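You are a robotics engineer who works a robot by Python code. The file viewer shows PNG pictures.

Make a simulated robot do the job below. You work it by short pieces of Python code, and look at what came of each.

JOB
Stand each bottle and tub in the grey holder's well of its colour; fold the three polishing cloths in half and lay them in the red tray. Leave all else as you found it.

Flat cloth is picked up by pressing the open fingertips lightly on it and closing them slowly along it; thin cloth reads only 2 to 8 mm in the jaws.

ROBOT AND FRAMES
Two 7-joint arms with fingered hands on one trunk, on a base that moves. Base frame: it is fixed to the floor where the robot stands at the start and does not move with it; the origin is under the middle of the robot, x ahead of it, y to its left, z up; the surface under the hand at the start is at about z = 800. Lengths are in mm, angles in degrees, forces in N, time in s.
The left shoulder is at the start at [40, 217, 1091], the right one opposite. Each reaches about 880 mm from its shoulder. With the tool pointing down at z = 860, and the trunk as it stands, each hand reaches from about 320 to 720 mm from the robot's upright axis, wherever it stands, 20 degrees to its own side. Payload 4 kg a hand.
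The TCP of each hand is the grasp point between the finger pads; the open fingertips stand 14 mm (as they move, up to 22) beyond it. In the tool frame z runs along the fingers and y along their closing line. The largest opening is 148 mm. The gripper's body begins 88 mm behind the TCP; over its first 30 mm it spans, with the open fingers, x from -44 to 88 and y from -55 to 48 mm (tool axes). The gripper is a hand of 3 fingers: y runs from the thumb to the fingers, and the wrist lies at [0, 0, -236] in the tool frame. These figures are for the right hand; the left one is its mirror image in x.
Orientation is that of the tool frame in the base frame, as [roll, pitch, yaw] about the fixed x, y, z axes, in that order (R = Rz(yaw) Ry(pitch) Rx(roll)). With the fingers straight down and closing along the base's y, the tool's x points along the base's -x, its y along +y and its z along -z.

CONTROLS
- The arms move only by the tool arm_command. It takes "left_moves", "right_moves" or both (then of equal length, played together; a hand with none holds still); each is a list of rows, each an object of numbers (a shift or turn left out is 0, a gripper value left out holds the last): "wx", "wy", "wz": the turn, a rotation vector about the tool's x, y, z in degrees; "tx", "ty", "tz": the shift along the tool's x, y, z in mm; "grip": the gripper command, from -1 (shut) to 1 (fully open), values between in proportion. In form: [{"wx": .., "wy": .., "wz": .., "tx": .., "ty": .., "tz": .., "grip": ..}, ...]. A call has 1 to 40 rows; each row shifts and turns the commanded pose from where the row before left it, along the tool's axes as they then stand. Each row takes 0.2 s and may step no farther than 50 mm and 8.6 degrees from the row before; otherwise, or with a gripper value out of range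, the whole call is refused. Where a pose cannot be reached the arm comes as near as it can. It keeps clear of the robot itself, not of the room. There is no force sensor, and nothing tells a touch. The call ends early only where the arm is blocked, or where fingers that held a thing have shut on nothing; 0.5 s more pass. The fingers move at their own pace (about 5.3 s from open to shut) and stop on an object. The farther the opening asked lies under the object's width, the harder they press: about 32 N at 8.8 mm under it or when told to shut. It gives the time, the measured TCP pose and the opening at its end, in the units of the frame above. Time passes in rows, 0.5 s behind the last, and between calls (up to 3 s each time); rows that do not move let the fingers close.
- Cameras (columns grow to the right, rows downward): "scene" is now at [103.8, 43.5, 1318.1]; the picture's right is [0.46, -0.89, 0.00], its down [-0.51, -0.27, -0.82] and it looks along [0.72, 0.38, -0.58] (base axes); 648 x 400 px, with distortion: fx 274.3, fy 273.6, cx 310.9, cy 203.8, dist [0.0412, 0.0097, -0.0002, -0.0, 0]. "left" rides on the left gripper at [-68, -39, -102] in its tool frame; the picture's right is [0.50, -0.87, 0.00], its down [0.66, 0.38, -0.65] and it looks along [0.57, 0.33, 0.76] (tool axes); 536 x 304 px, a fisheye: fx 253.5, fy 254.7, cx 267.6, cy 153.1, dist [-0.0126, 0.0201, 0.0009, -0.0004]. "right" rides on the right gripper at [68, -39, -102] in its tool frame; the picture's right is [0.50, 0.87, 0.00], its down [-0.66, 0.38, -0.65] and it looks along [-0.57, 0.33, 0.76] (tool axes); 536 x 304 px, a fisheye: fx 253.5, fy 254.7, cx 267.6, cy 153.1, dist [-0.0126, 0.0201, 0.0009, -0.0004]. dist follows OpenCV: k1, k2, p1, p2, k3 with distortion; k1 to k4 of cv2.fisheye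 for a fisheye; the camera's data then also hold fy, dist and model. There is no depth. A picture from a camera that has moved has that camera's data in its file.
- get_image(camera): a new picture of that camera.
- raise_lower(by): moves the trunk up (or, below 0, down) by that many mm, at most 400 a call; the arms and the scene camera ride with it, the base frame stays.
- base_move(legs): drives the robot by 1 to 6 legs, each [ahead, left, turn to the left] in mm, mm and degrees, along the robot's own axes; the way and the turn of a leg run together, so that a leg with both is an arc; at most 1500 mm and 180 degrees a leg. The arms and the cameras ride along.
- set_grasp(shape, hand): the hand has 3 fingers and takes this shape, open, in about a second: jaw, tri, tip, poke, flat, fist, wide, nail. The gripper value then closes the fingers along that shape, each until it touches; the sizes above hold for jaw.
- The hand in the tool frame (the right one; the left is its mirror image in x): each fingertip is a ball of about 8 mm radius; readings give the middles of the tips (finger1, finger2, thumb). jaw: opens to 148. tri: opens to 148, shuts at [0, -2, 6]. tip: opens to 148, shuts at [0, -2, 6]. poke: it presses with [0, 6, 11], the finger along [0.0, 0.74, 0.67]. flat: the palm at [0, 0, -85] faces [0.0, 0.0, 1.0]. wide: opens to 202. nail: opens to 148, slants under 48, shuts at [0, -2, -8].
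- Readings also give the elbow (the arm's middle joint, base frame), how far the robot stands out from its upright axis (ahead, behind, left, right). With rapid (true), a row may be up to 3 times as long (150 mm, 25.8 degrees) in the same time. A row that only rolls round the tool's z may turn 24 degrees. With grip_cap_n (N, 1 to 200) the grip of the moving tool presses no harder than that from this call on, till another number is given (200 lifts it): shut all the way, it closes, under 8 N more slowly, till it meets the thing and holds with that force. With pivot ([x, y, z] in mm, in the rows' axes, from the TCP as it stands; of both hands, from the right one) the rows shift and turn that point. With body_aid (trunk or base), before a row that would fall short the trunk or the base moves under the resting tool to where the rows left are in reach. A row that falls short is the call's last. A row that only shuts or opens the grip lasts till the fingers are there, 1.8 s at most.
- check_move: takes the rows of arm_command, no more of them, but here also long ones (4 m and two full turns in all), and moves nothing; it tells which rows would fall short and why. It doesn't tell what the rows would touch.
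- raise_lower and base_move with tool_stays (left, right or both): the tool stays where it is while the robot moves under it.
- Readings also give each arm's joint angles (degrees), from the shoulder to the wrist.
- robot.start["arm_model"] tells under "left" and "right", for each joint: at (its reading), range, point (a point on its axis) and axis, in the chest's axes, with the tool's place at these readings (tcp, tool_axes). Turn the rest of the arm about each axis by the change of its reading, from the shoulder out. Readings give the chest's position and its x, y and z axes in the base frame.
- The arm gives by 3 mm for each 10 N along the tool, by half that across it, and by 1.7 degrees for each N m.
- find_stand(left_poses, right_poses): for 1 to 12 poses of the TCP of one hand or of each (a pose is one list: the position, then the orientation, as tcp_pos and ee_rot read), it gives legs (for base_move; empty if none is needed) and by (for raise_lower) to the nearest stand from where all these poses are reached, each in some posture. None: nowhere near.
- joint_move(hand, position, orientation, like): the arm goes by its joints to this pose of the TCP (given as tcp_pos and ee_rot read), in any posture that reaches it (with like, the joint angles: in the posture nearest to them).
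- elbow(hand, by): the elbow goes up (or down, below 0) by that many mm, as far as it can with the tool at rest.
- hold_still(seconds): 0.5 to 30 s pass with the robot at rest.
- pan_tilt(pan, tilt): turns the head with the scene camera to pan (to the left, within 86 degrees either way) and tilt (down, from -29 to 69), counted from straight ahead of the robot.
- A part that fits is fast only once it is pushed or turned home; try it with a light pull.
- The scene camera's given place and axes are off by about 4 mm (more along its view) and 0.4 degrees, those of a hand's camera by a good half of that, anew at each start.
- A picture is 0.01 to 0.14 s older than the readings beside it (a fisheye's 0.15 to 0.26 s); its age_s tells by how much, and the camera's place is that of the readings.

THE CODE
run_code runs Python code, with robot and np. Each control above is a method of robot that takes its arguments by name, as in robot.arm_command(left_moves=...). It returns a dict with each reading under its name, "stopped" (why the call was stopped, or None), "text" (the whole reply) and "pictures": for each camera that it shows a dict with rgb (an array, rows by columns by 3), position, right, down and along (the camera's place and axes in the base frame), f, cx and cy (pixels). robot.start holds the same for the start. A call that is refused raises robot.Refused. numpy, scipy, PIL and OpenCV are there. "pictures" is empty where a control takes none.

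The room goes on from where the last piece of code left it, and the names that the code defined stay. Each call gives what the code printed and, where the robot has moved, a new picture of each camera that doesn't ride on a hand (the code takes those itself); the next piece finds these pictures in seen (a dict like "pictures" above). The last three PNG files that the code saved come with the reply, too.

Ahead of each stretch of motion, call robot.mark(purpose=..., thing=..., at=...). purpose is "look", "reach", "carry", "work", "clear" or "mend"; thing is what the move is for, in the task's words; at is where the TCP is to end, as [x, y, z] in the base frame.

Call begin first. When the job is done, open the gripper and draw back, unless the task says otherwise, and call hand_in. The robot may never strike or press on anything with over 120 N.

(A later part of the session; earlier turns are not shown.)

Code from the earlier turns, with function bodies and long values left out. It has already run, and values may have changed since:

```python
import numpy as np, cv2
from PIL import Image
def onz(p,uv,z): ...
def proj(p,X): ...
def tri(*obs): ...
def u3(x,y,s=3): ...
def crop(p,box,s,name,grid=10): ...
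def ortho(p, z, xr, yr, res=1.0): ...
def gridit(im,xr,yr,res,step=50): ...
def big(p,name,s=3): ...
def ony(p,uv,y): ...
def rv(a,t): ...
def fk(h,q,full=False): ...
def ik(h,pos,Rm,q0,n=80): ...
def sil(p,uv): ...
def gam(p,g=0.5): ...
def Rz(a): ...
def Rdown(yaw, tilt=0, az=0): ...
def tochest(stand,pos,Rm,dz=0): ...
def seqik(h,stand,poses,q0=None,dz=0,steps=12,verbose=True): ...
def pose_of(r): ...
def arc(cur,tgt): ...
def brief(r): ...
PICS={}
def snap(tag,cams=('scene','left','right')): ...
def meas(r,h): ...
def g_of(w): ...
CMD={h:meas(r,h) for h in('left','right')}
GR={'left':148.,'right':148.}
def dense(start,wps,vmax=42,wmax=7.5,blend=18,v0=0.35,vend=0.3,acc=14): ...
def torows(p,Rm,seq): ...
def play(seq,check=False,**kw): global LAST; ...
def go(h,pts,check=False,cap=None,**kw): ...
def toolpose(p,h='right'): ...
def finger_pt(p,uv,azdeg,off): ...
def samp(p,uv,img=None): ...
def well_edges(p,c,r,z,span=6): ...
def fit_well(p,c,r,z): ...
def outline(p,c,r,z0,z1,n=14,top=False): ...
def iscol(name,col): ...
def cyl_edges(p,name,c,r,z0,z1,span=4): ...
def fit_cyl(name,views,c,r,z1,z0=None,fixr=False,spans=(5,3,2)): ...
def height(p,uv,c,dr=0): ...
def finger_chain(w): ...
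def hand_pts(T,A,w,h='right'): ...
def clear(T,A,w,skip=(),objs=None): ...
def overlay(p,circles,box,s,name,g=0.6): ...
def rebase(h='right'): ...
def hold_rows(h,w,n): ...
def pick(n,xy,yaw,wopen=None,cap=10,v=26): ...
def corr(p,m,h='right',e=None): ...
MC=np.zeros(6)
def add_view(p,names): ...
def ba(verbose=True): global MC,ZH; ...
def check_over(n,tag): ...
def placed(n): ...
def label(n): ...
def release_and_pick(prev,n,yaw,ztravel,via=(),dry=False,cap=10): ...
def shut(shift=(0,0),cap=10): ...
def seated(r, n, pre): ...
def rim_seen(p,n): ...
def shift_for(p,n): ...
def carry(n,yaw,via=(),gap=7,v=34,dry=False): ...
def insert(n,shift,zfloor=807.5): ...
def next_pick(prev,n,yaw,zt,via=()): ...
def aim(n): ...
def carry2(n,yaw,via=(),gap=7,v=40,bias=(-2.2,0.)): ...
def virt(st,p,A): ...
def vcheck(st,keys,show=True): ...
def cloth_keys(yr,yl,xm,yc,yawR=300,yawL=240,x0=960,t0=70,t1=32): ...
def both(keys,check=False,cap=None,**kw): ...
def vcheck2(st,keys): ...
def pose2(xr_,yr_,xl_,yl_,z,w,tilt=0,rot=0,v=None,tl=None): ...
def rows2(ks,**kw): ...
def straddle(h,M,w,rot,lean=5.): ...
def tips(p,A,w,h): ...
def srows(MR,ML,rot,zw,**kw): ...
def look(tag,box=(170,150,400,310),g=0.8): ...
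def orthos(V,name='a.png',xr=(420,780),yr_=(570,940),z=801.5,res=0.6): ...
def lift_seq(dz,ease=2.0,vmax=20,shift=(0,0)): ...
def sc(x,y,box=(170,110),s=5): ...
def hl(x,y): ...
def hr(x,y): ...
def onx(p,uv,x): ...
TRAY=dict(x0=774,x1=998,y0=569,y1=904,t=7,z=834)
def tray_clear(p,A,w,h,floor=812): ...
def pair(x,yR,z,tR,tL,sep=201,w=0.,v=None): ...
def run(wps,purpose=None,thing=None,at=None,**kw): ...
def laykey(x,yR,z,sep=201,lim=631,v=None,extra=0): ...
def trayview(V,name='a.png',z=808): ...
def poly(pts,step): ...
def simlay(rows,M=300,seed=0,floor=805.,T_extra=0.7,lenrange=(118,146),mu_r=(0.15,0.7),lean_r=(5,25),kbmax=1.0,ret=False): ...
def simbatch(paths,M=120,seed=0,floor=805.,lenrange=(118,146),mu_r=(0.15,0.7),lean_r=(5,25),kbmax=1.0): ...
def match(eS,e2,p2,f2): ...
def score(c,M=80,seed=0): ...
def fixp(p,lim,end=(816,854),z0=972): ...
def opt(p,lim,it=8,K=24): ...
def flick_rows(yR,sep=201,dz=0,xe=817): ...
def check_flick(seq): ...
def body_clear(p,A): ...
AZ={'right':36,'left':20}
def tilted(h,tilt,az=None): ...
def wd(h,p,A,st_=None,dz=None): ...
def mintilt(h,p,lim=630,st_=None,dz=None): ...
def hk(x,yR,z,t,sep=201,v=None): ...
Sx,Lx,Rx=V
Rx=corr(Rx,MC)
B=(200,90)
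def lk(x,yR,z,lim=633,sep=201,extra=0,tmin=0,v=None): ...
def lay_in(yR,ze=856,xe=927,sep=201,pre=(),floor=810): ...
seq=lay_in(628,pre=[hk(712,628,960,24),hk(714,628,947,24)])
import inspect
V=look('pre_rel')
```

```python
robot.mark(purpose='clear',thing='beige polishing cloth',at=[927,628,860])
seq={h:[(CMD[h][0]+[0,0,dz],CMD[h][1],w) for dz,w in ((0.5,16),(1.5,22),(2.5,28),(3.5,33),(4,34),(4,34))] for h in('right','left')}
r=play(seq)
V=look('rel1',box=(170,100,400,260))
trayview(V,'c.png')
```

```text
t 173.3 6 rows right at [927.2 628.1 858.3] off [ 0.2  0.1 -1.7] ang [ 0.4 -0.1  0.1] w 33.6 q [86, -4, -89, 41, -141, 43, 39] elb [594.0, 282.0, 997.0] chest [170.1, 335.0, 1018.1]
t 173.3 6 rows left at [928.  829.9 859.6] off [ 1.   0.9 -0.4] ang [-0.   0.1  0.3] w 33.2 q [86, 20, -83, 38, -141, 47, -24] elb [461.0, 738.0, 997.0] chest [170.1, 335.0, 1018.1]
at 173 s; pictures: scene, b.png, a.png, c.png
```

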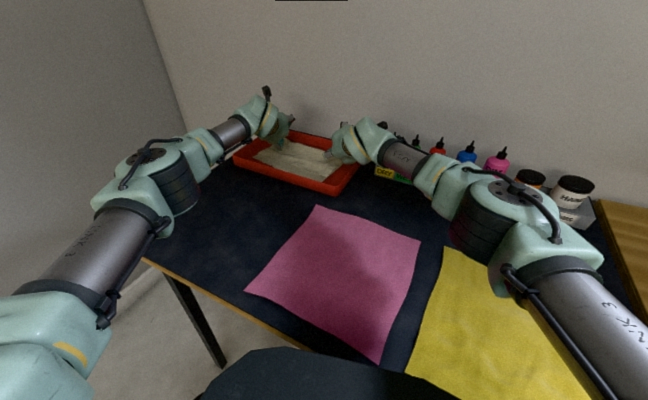

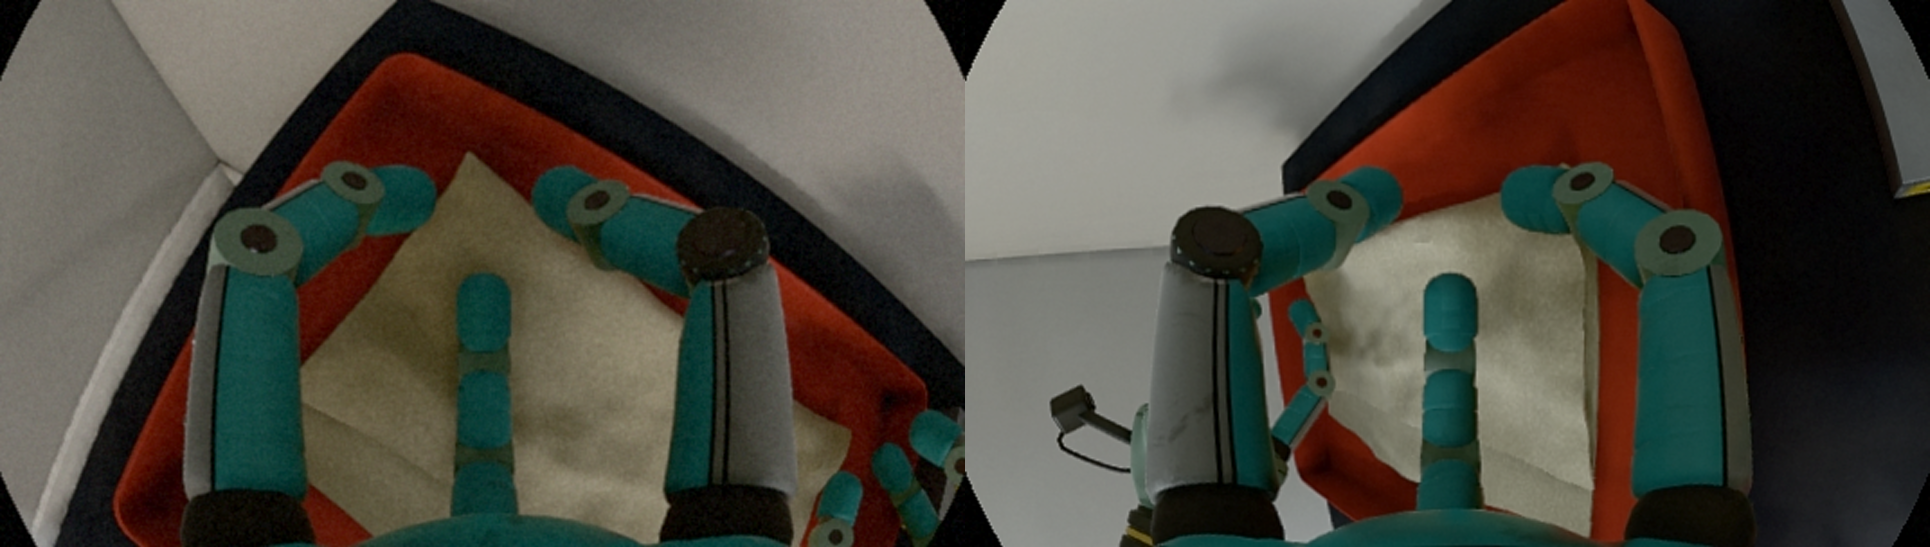

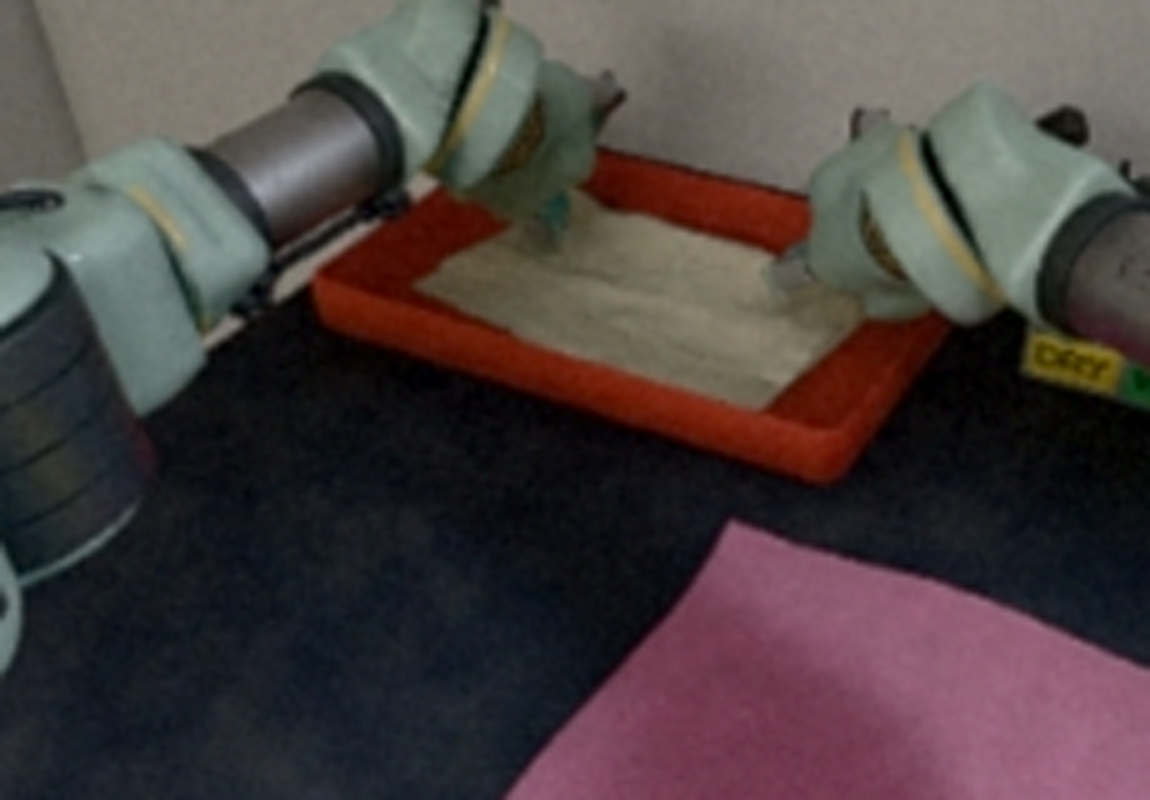

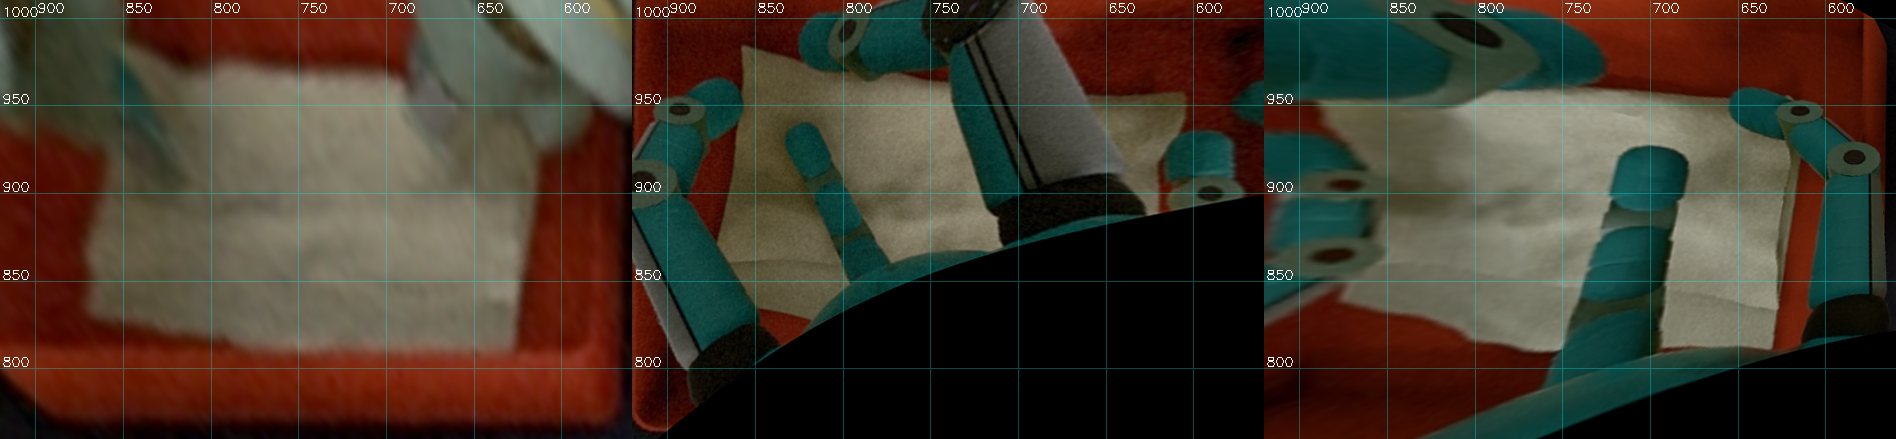

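```python
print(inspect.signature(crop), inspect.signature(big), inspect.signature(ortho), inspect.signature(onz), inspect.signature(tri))
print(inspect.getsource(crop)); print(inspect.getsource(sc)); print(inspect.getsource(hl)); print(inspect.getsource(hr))
S_,L_,R_=V
crop(gam(L_,0.7),(150,70,300,304),5,'a.png',0)
crop(gam(R_,0.7),(180,80,380,304),5,'b.png',0)
im=gridit(ortho(gam(S_,0.8),802,(410,780),(20,650),0.5),(410,780),(20,650),0.5,50);Image.fromarray(im).save('c.png')
```

```text
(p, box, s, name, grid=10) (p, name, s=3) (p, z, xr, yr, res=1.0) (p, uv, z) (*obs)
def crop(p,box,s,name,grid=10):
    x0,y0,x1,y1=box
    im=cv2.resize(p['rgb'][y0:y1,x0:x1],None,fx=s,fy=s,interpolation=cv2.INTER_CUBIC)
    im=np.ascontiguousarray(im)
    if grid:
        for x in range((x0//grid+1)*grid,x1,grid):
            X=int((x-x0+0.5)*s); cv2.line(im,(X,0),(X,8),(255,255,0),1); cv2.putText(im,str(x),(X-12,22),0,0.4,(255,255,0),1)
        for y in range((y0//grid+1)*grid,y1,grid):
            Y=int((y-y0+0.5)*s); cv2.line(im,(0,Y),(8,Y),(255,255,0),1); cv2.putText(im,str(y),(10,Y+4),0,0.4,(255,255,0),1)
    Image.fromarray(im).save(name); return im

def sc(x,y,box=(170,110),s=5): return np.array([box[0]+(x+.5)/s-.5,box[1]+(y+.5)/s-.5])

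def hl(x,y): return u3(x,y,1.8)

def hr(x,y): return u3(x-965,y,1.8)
at 173 s; pictures: a.png, b.png, c.png
```

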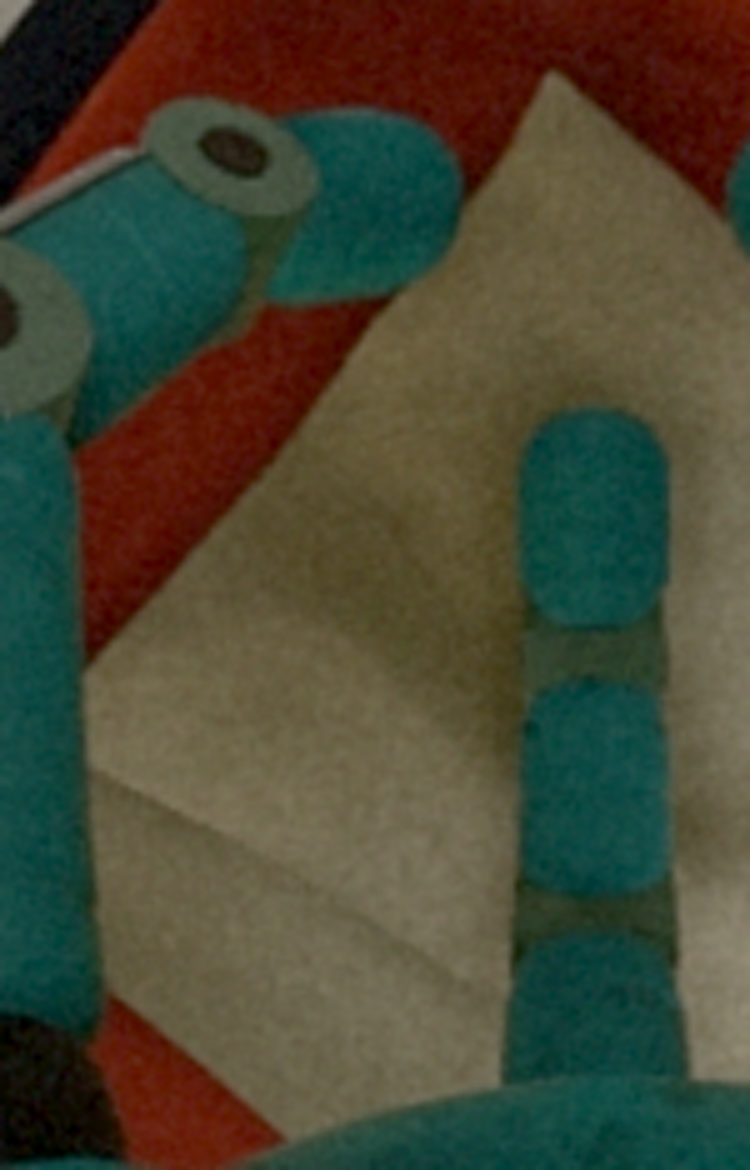

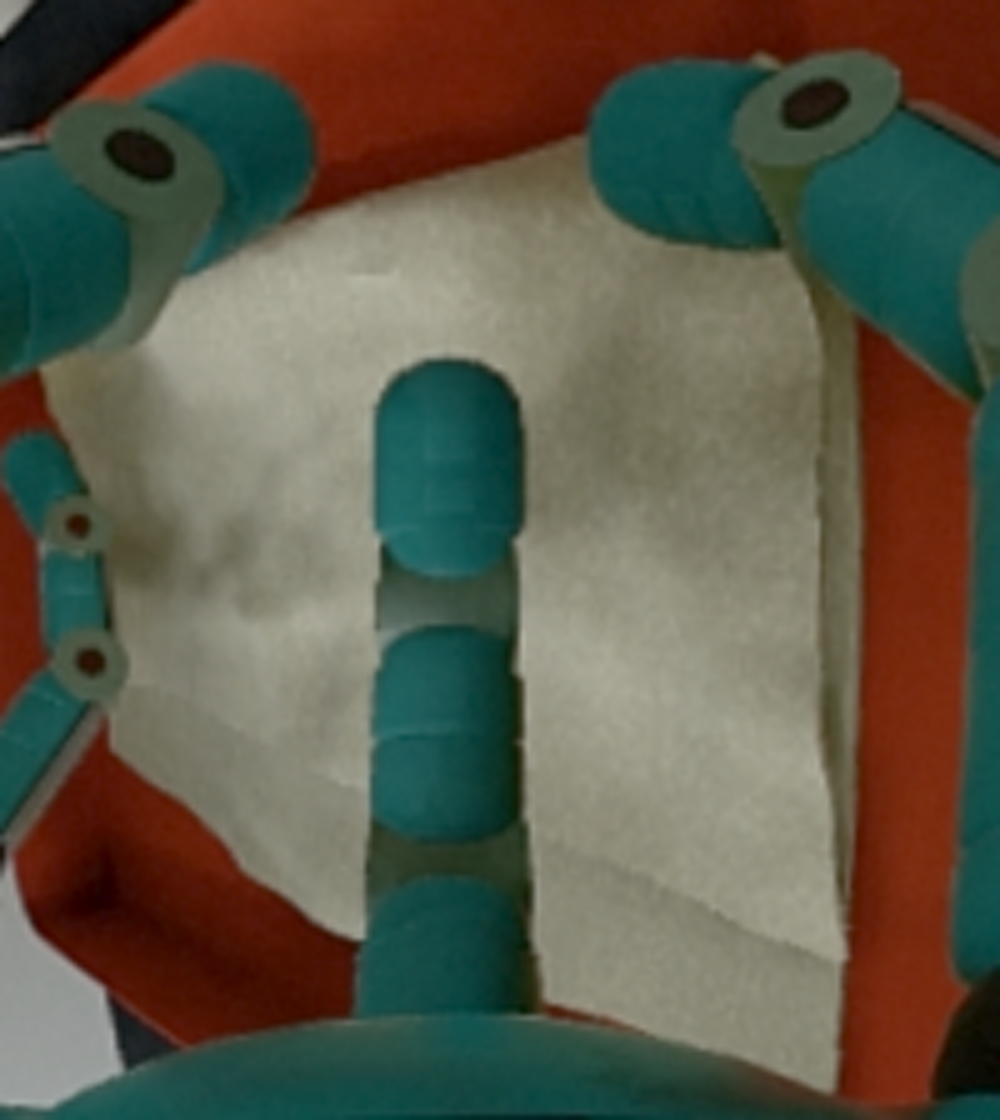

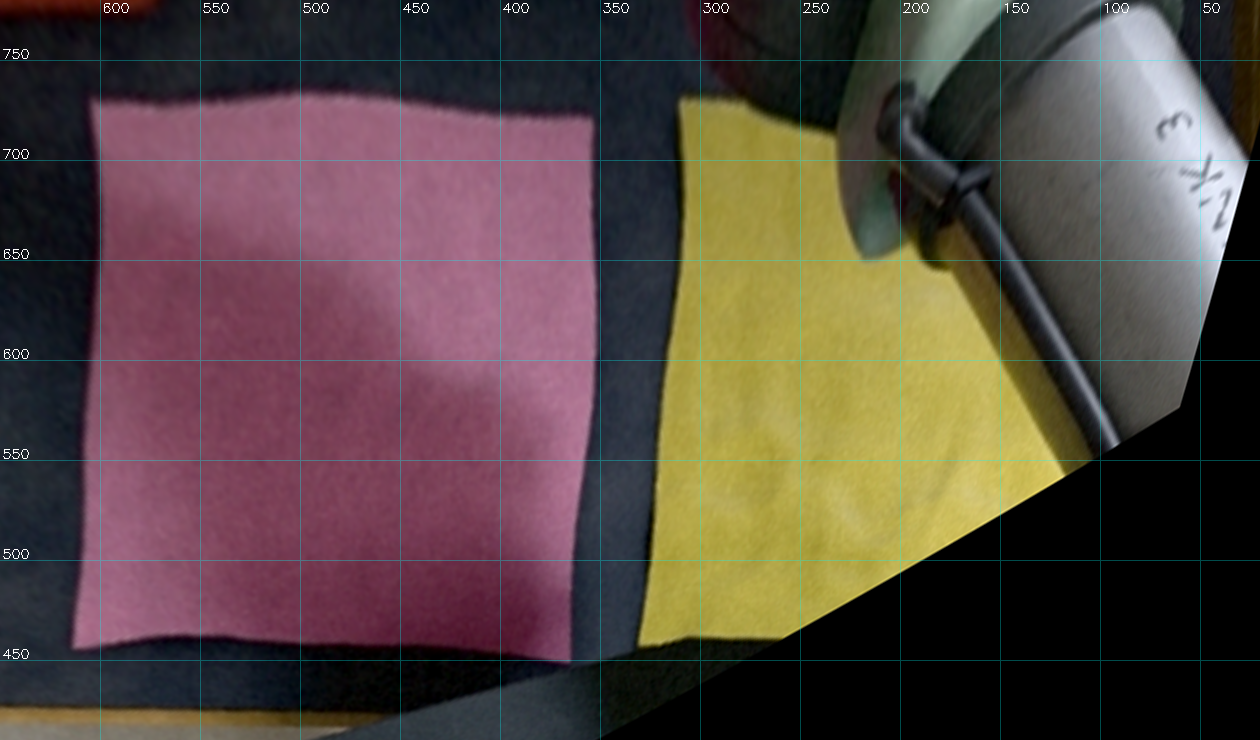

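```python
for k,p in PICS.items():
    if k.endswith('_scene'):
        rd=p['read'];print(k,rd['clock'],np.round(rd['right_tcp_pos']),rd['right_grip_width'],np.round(rd['left_tcp_pos']),rd['left_grip_width'])
```

```text
Traceback (most recent call last):
  File "code84", line 4, in <module>
    rd=p['read'];print(k,rd['clock'],np.round(rd['right_tcp_pos']),rd['right_grip_width'],np.round(rd['left_tcp_pos']),rd['left_grip_width'])
                         ~~^^^^^^^^^
KeyError: 'clock'
at 173 s; pictures: none, as the robot has not moved
```

```python
print(list(PICS['rel1_scene']['read'].keys()))
for k,p in PICS.items():
    if k.endswith('_scene'):
        rd=p['read'];print(k,{kk:(np.round(v).tolist() if 'pos' in kk else v) for kk,v in rd.items() if kk in('right_tcp_pos','left_tcp_pos','right_grip_width','left_grip_width')})
```

```text
['stopped', 'taken']
mid_scene {}
st1_scene {}
a1_scene {}
white_hover_scene {}
bottles_done_scene {}
beige_hover0_scene {}
st2_scene {}
beige_low_scene {}
beige_pinch_scene {}
beige_re_scene {}
beige_half_scene {}
beige_20_scene {}
beige_lift_scene {}
beige_hang_scene {}
beige_over_scene {}
beige_laid_scene {}
beige_over2_scene {}
beige_laid2_scene {}
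beige_before_rim_scene {}
beige_laid3_scene {}
pre_rel_scene {}
rel1_scene {}
at 173 s; pictures: none, as the robot has not moved
```

```python
xr=(430,790);yr_=(600,940)
ims=[gridit(ortho(gam(PICS[t+'_scene'],0.8),801.5,xr,yr_,0.6),xr,yr_,0.6,50) for t in('beige_re','beige_half','beige_20')]
Image.fromarray(np.hstack(ims)).save('a.png')
ims=[gridit(ortho(gam(PICS[t+'_left'],0.8),801.5,xr,yr_,0.6),xr,yr_,0.6,50) for t in('beige_re','beige_half','beige_20')]
Image.fromarray(np.hstack(ims)).save('b.png')
ims=[gridit(ortho(gam(corr(PICS[t+'_right'],MC),0.8),801.5,xr,yr_,0.6),xr,yr_,0.6,50) for t in('beige_re','beige_half','beige_20')]
Image.fromarray(np.hstack(ims)).save('c.png')
```

```text
at 173 s; pictures: a.png, b.png, c.png
```

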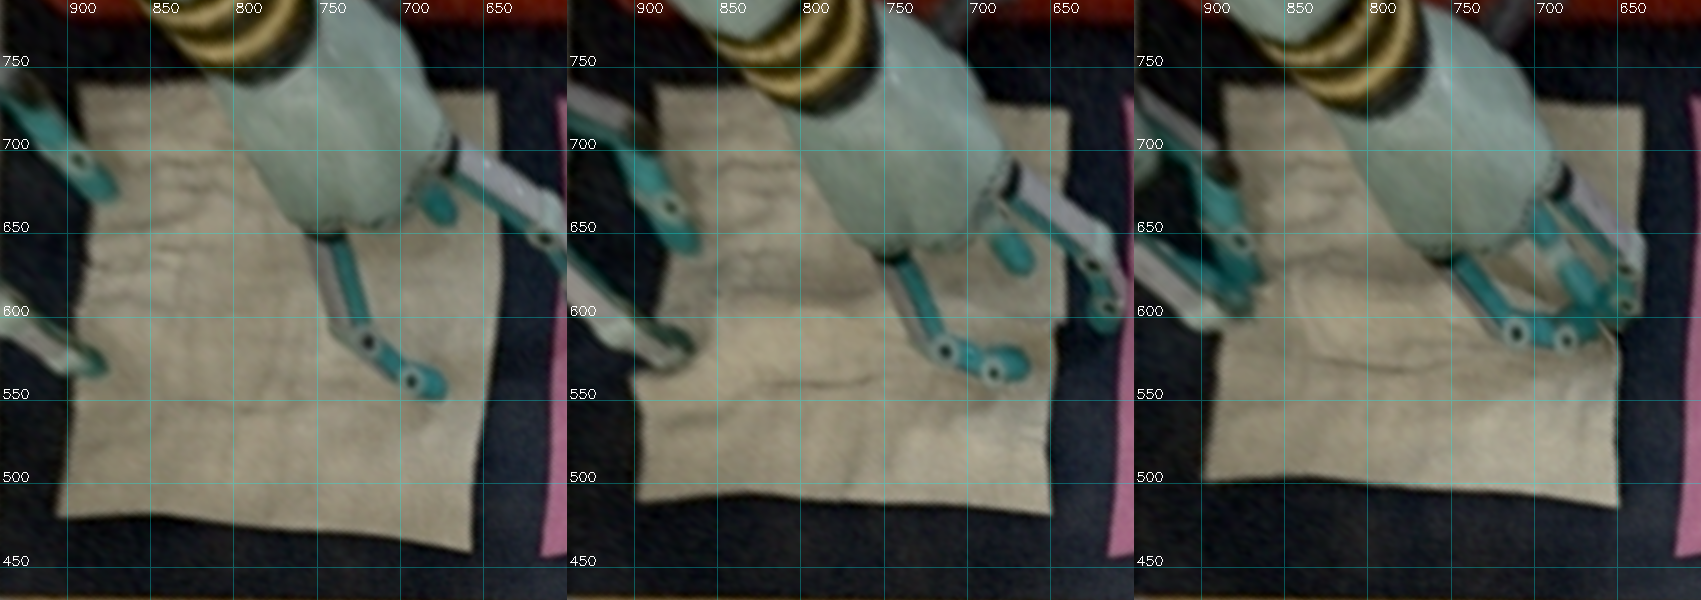

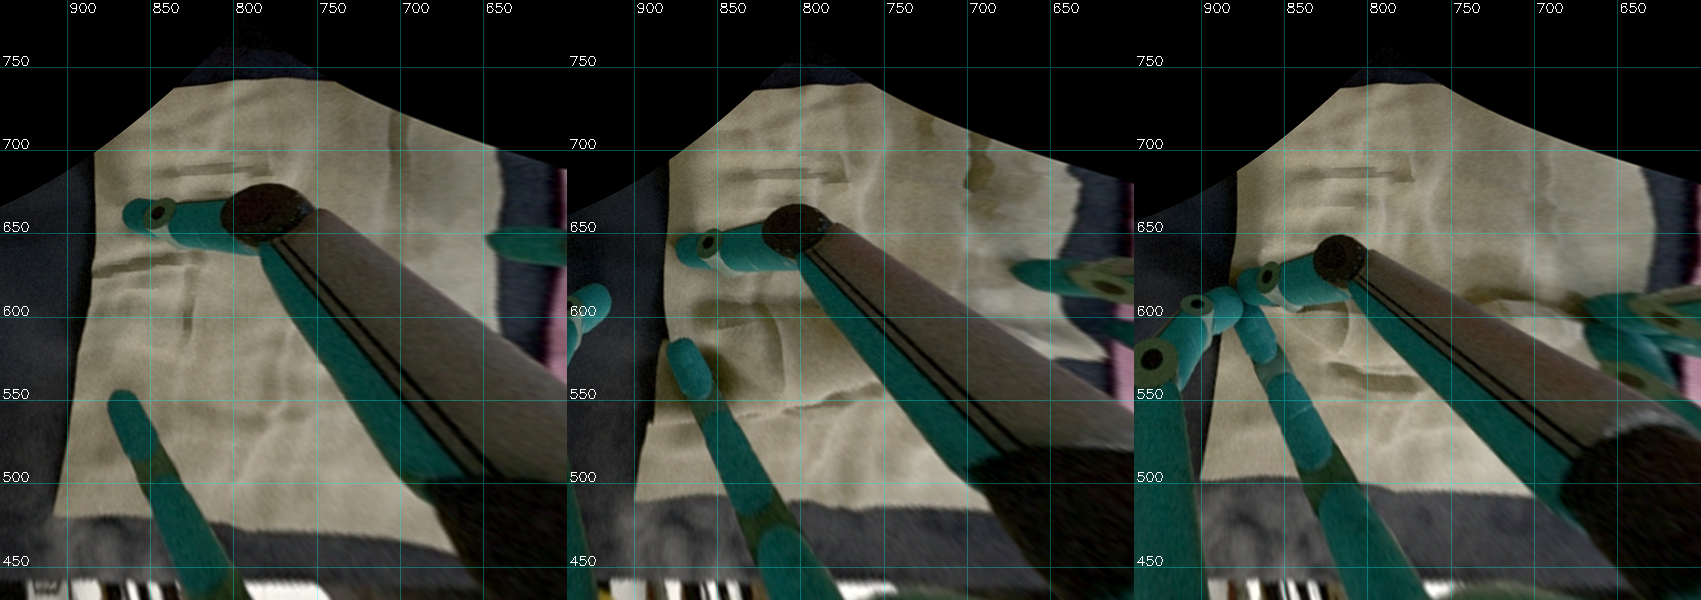

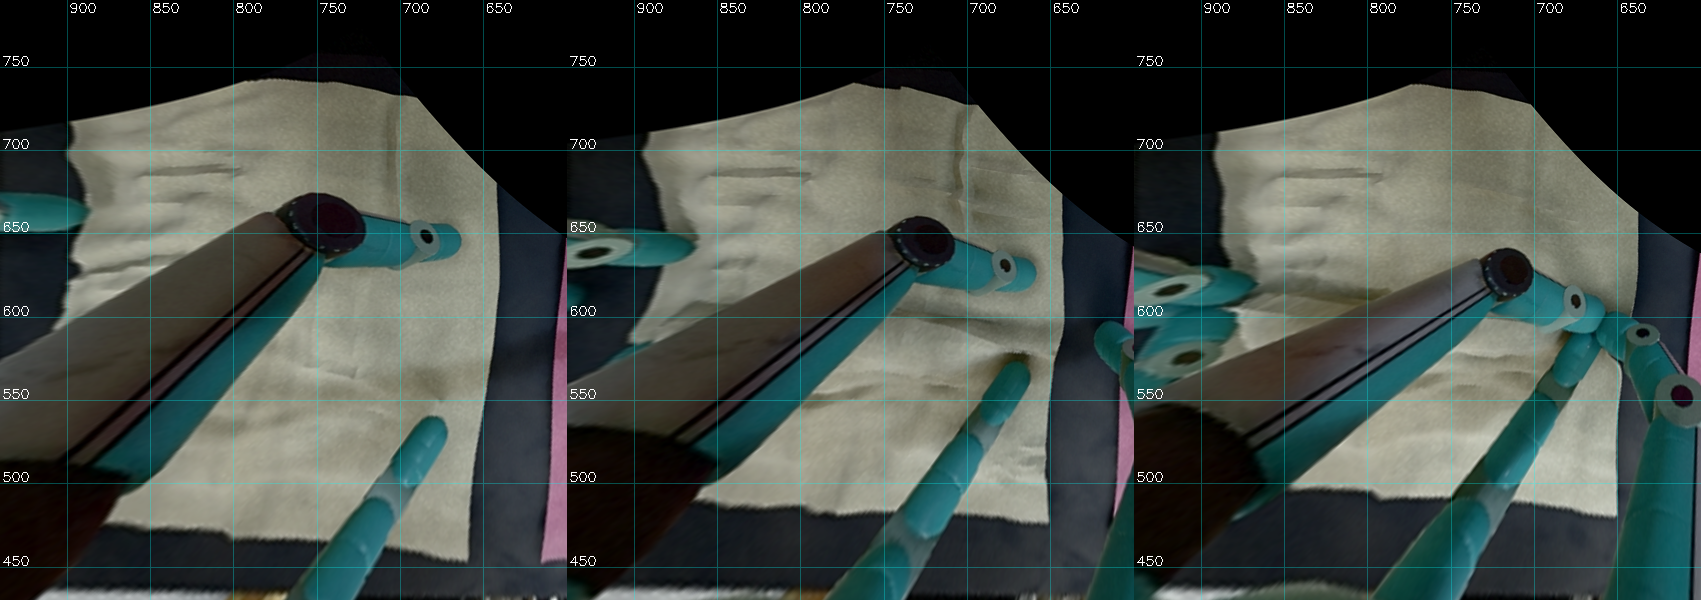

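```python
rot=-2.3
MR=np.array([592.5,376.,809.5]);ML=np.array([600.5,583.,809.5])
def hov(dz,w=100): return {'right':straddle('right',MR+[0,0,dz],w,rot),'left':straddle('left',ML+[0,0,dz],w,rot)}
print(hov(12)['right'][0],hov(12)['left'][0])
wps=[pair(920,626,897,55,52,205,36.,v=22),pair(800,560,920,33,30,235,70.),hov(55),dict(hov(12),v=20)]
seq=dense({h:(*CMD[h],GR[h]) for h in('right','left')},wps,vmax=36,wmax=6,blend=12,acc=8)
print([min(tray_clear(p,A,w,h,812) for p,A,w in seq[h]) for h in seq],[min(clear(p,A,w) for p,A,w in seq['right'])])
for i in range(0,len(seq['right']),2): print(seq['right'][i][0].round(),seq['left'][i][0].round(),round(seq['right'][i][2]))
c=play(seq,check=True)
```

```text
[591.36159301 347.65614057 830.00468473] [601.63840699 611.34385943 830.00468473]
[10.5, 17.3] [(38, 'yellow')]
[926. 628. 867.] [926. 829. 867.] 34
[913. 622. 896.] [913. 829. 896.] 38
[862. 594. 908.] [862. 814. 908.] 52
[802. 560. 918.] [803. 794. 918.] 70
[753. 512. 909.] [755. 754. 909.] 77
[705. 463. 899.] [710. 711. 899.] 84
[657. 414. 888.] [664. 669. 888.] 91
[613. 370. 878.] [622. 630. 878.] 97
[592. 348. 860.] [602. 612. 860.] 100
[591. 348. 835.] [602. 611. 835.] 100
20 rows; every row is in reach
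left fingertips at the last pose, as now bent (base frame): [[604.0, 636.0, 826.0], [582.0, 600.0, 823.0], [624.0, 599.0, 823.0]]
right fingertips at the last pose, as now bent (base frame): [[591.0, 323.0, 824.0], [571.0, 361.0, 821.0], [613.0, 359.0, 821.0]]
at 173 s; pictures: scene
```

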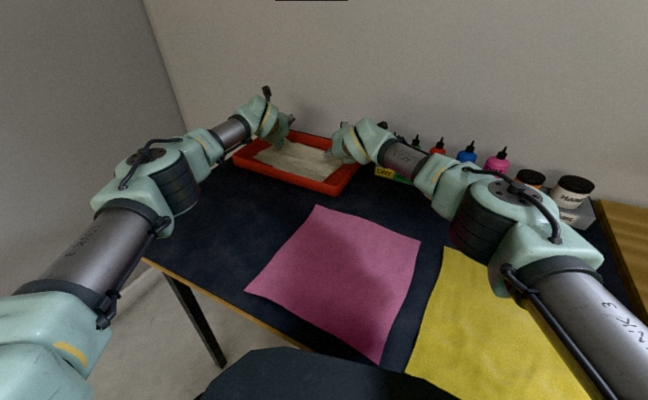

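```python
robot.mark(purpose='clear',thing='beige polishing cloth',at=[float(x) for x in seq['right'][3][0]])
# one flowing move: the first rows draw clear of the beige cloth, the rest reach for the pink one
robot.mark(purpose='reach',thing='pink polishing cloth',at=[float(x) for x in seq['right'][-1][0]])
r=play(seq)
V=look('pink_hover',box=(190,110,480,380))
orthos(V,'c.png',xr=(420,780),yr_=(300,660))
```

```text
t 178.6 20 rows right at [591.1 348.1 827.6] off [-0.3  0.4 -2.4] ang [ 0.3 -0.1 -0.2] w 99.8 q [105, 26, -100, 115, -111, 104, 41] elb [614.0, 90.0, 1100.0] chest [169.2, 334.0, 1018.3]
t 178.6 20 rows left at [603.2 611.  829.9] off [ 1.6 -0.3 -0.1] ang [-0.2 -0.3  0.3] w 98.0 q [99, 32, -94, 103, -123, 113, -14] elb [412.0, 800.0, 1069.0] chest [169.2, 334.0, 1018.3]
at 179 s; pictures: scene, b.png, a.png, c.png
```

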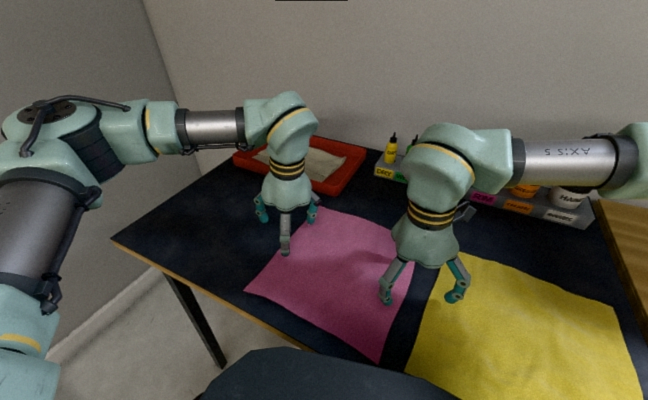

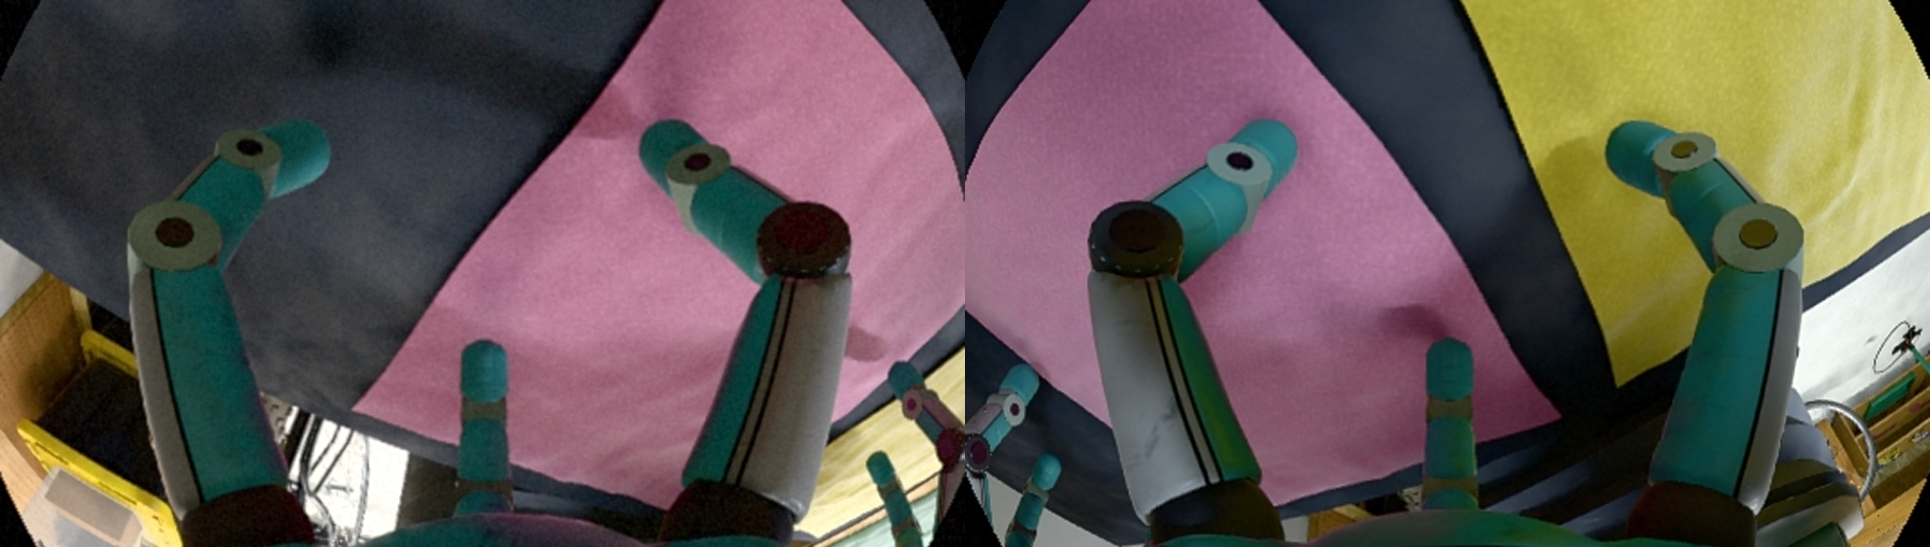

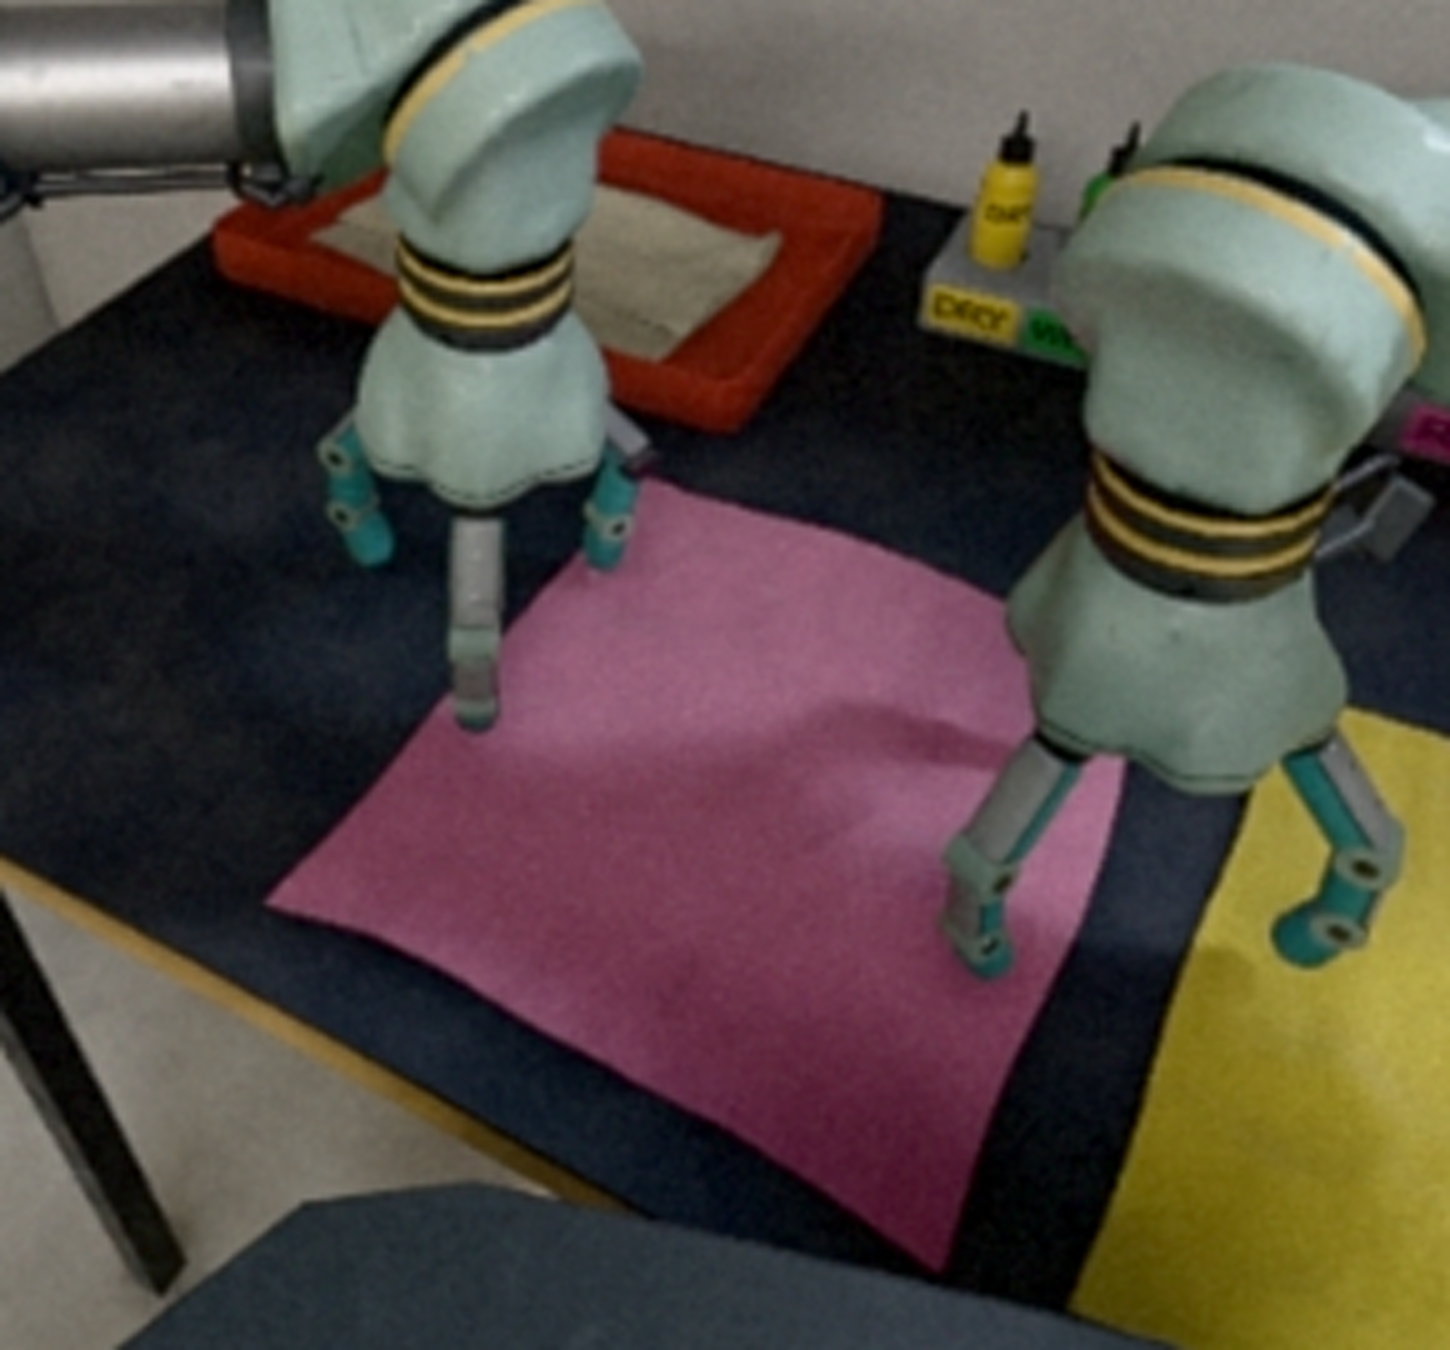

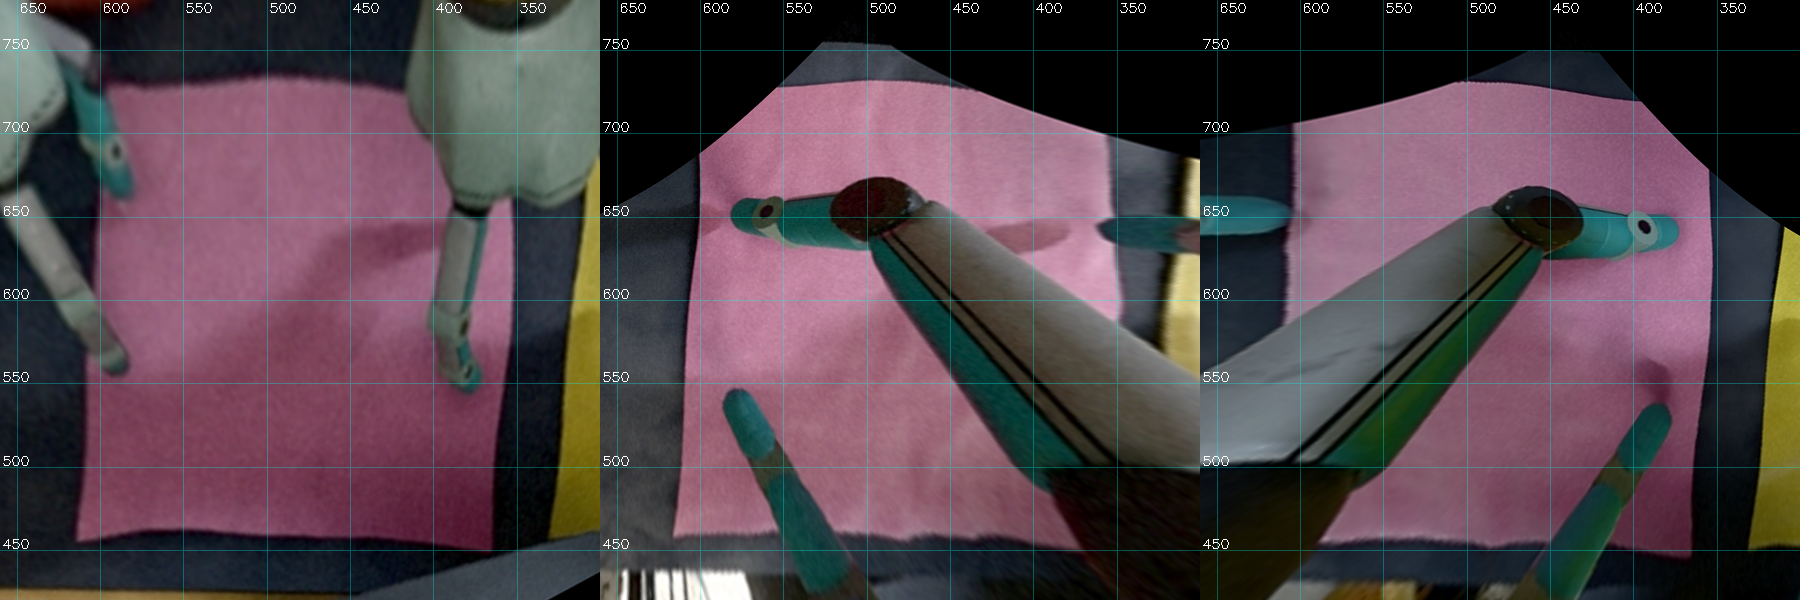

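```python
MR=np.array([591.,376.5,809.5]);ML=np.array([598.5,583.,809.5])
robot.mark(purpose='work',thing='pink polishing cloth',at=[float(x) for x in straddle('right',MR,56,rot)[0]])
zw=[(7,100),(2.5,100),(-0.5,100),(-2.2,100)]+[(-2.2,w) for w in range(96,55,-4)]
r=srows(MR,ML,rot,zw,grip_cap_n=15)
for h in('right','left'): print(h,r.get(h+'_fingertips'),[k for k in r if k.startswith(h)])
V=look('pink_half',box=(190,110,480,380))
orthos(V,'c.png',xr=(420,780),yr_=(300,660))
```

```text
STOPPED stopped in row 15 (left hand): the held thing left the tool; the commanded pose is now the measured one
clock: 182.5
left_tcp_pos: [599.8, 600.3, 816.7]
left_ee_rot: [178.0, 4.3, -122.1]
left_grip_width: 57.4
left_shape: jaw
left_fingertips: [[-31.4, 18.1, 5.9], [31.3, 18.0, 5.7], [-0.2, -36.6, 6.4]]
left_joint angles: [97.6, 31.5, -94.3, 103.9, -123.7, 112.0, -11.6]
left_elbow: [417.0, 796.0, 1060.0]
right_tcp_pos: [589.6, 360.0, 814.4]
right_ee_rot: [177.8, -4.1, -62.4]
right_grip_width: 34.3
right_shape: jaw
right_fingertips: [[19.8, 10.8, 3.6], [-15.1, 8.7, 3.8], [0.1, -22.3, 4.0]]
right_joint angles: [102.8, 24.3, -100.1, 113.7, -112.5, 103.2, 42.9]
right_elbow: [618.0, 103.0, 1091.0]
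left joints allow a turn about the tool's z of: [170.0, -210.0]
right joints allow a turn about the tool's z of: [160.0, -220.0]
trunk travel left (down, up): [-189.0, 317.0]
robot x, y, heading: [163.7, 329.9, 15.0]
stands out: [590.0, 280.0, 440.0, 400.0]
chest position: [168.6, 333.9, 1018.4]
chest axes: [[0.9654, 0.2608, -0.0043], [-0.2608, 0.9654, -0.0004], [0.004, 0.0015, 1.0]]
head pan, tilt: [12.1, 40.0]
stopped in row 15 (left hand): the held thing left the tool; the commanded pose is now the measured one
t 182.5 15 rows right at [589.6 360.  814.4] off [0. 0. 0.] ang [0. 0. 0.] w 34.3 q [103, 24, -100, 114, -112, 103, 43] elb [618.0, 103.0, 1091.0] chest [168.6, 333.9, 1018.4]
t 182.5 15 rows left at [599.8 600.3 816.7] off [0. 0. 0.] ang [0. 0. 0.] w 57.4 q [98, 32, -94, 104, -124, 112, -12] elb [417.0, 796.0, 1060.0] chest [168.6, 333.9, 1018.4]
right [[19.8, 10.8, 3.6], [-15.1, 8.7, 3.8], [0.1, -22.3, 4.0]] ['right_tcp_pos', 'right_ee_rot', 'right_grip_width', 'right_shape', 'right_fingertips', 'right_joint angles', 'right_elbow', "right joints allow a turn about the tool's z of"]
left [[-31.4, 18.1, 5.9], [31.3, 18.0, 5.7], [-0.2, -36.6, 6.4]] ['left_tcp_pos', 'left_ee_rot', 'left_grip_width', 'left_shape', 'left_fingertips', 'left_joint angles', 'left_elbow', "left joints allow a turn about the tool's z of"]
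at 183 s; pictures: scene, b.png, a.png, c.png
```

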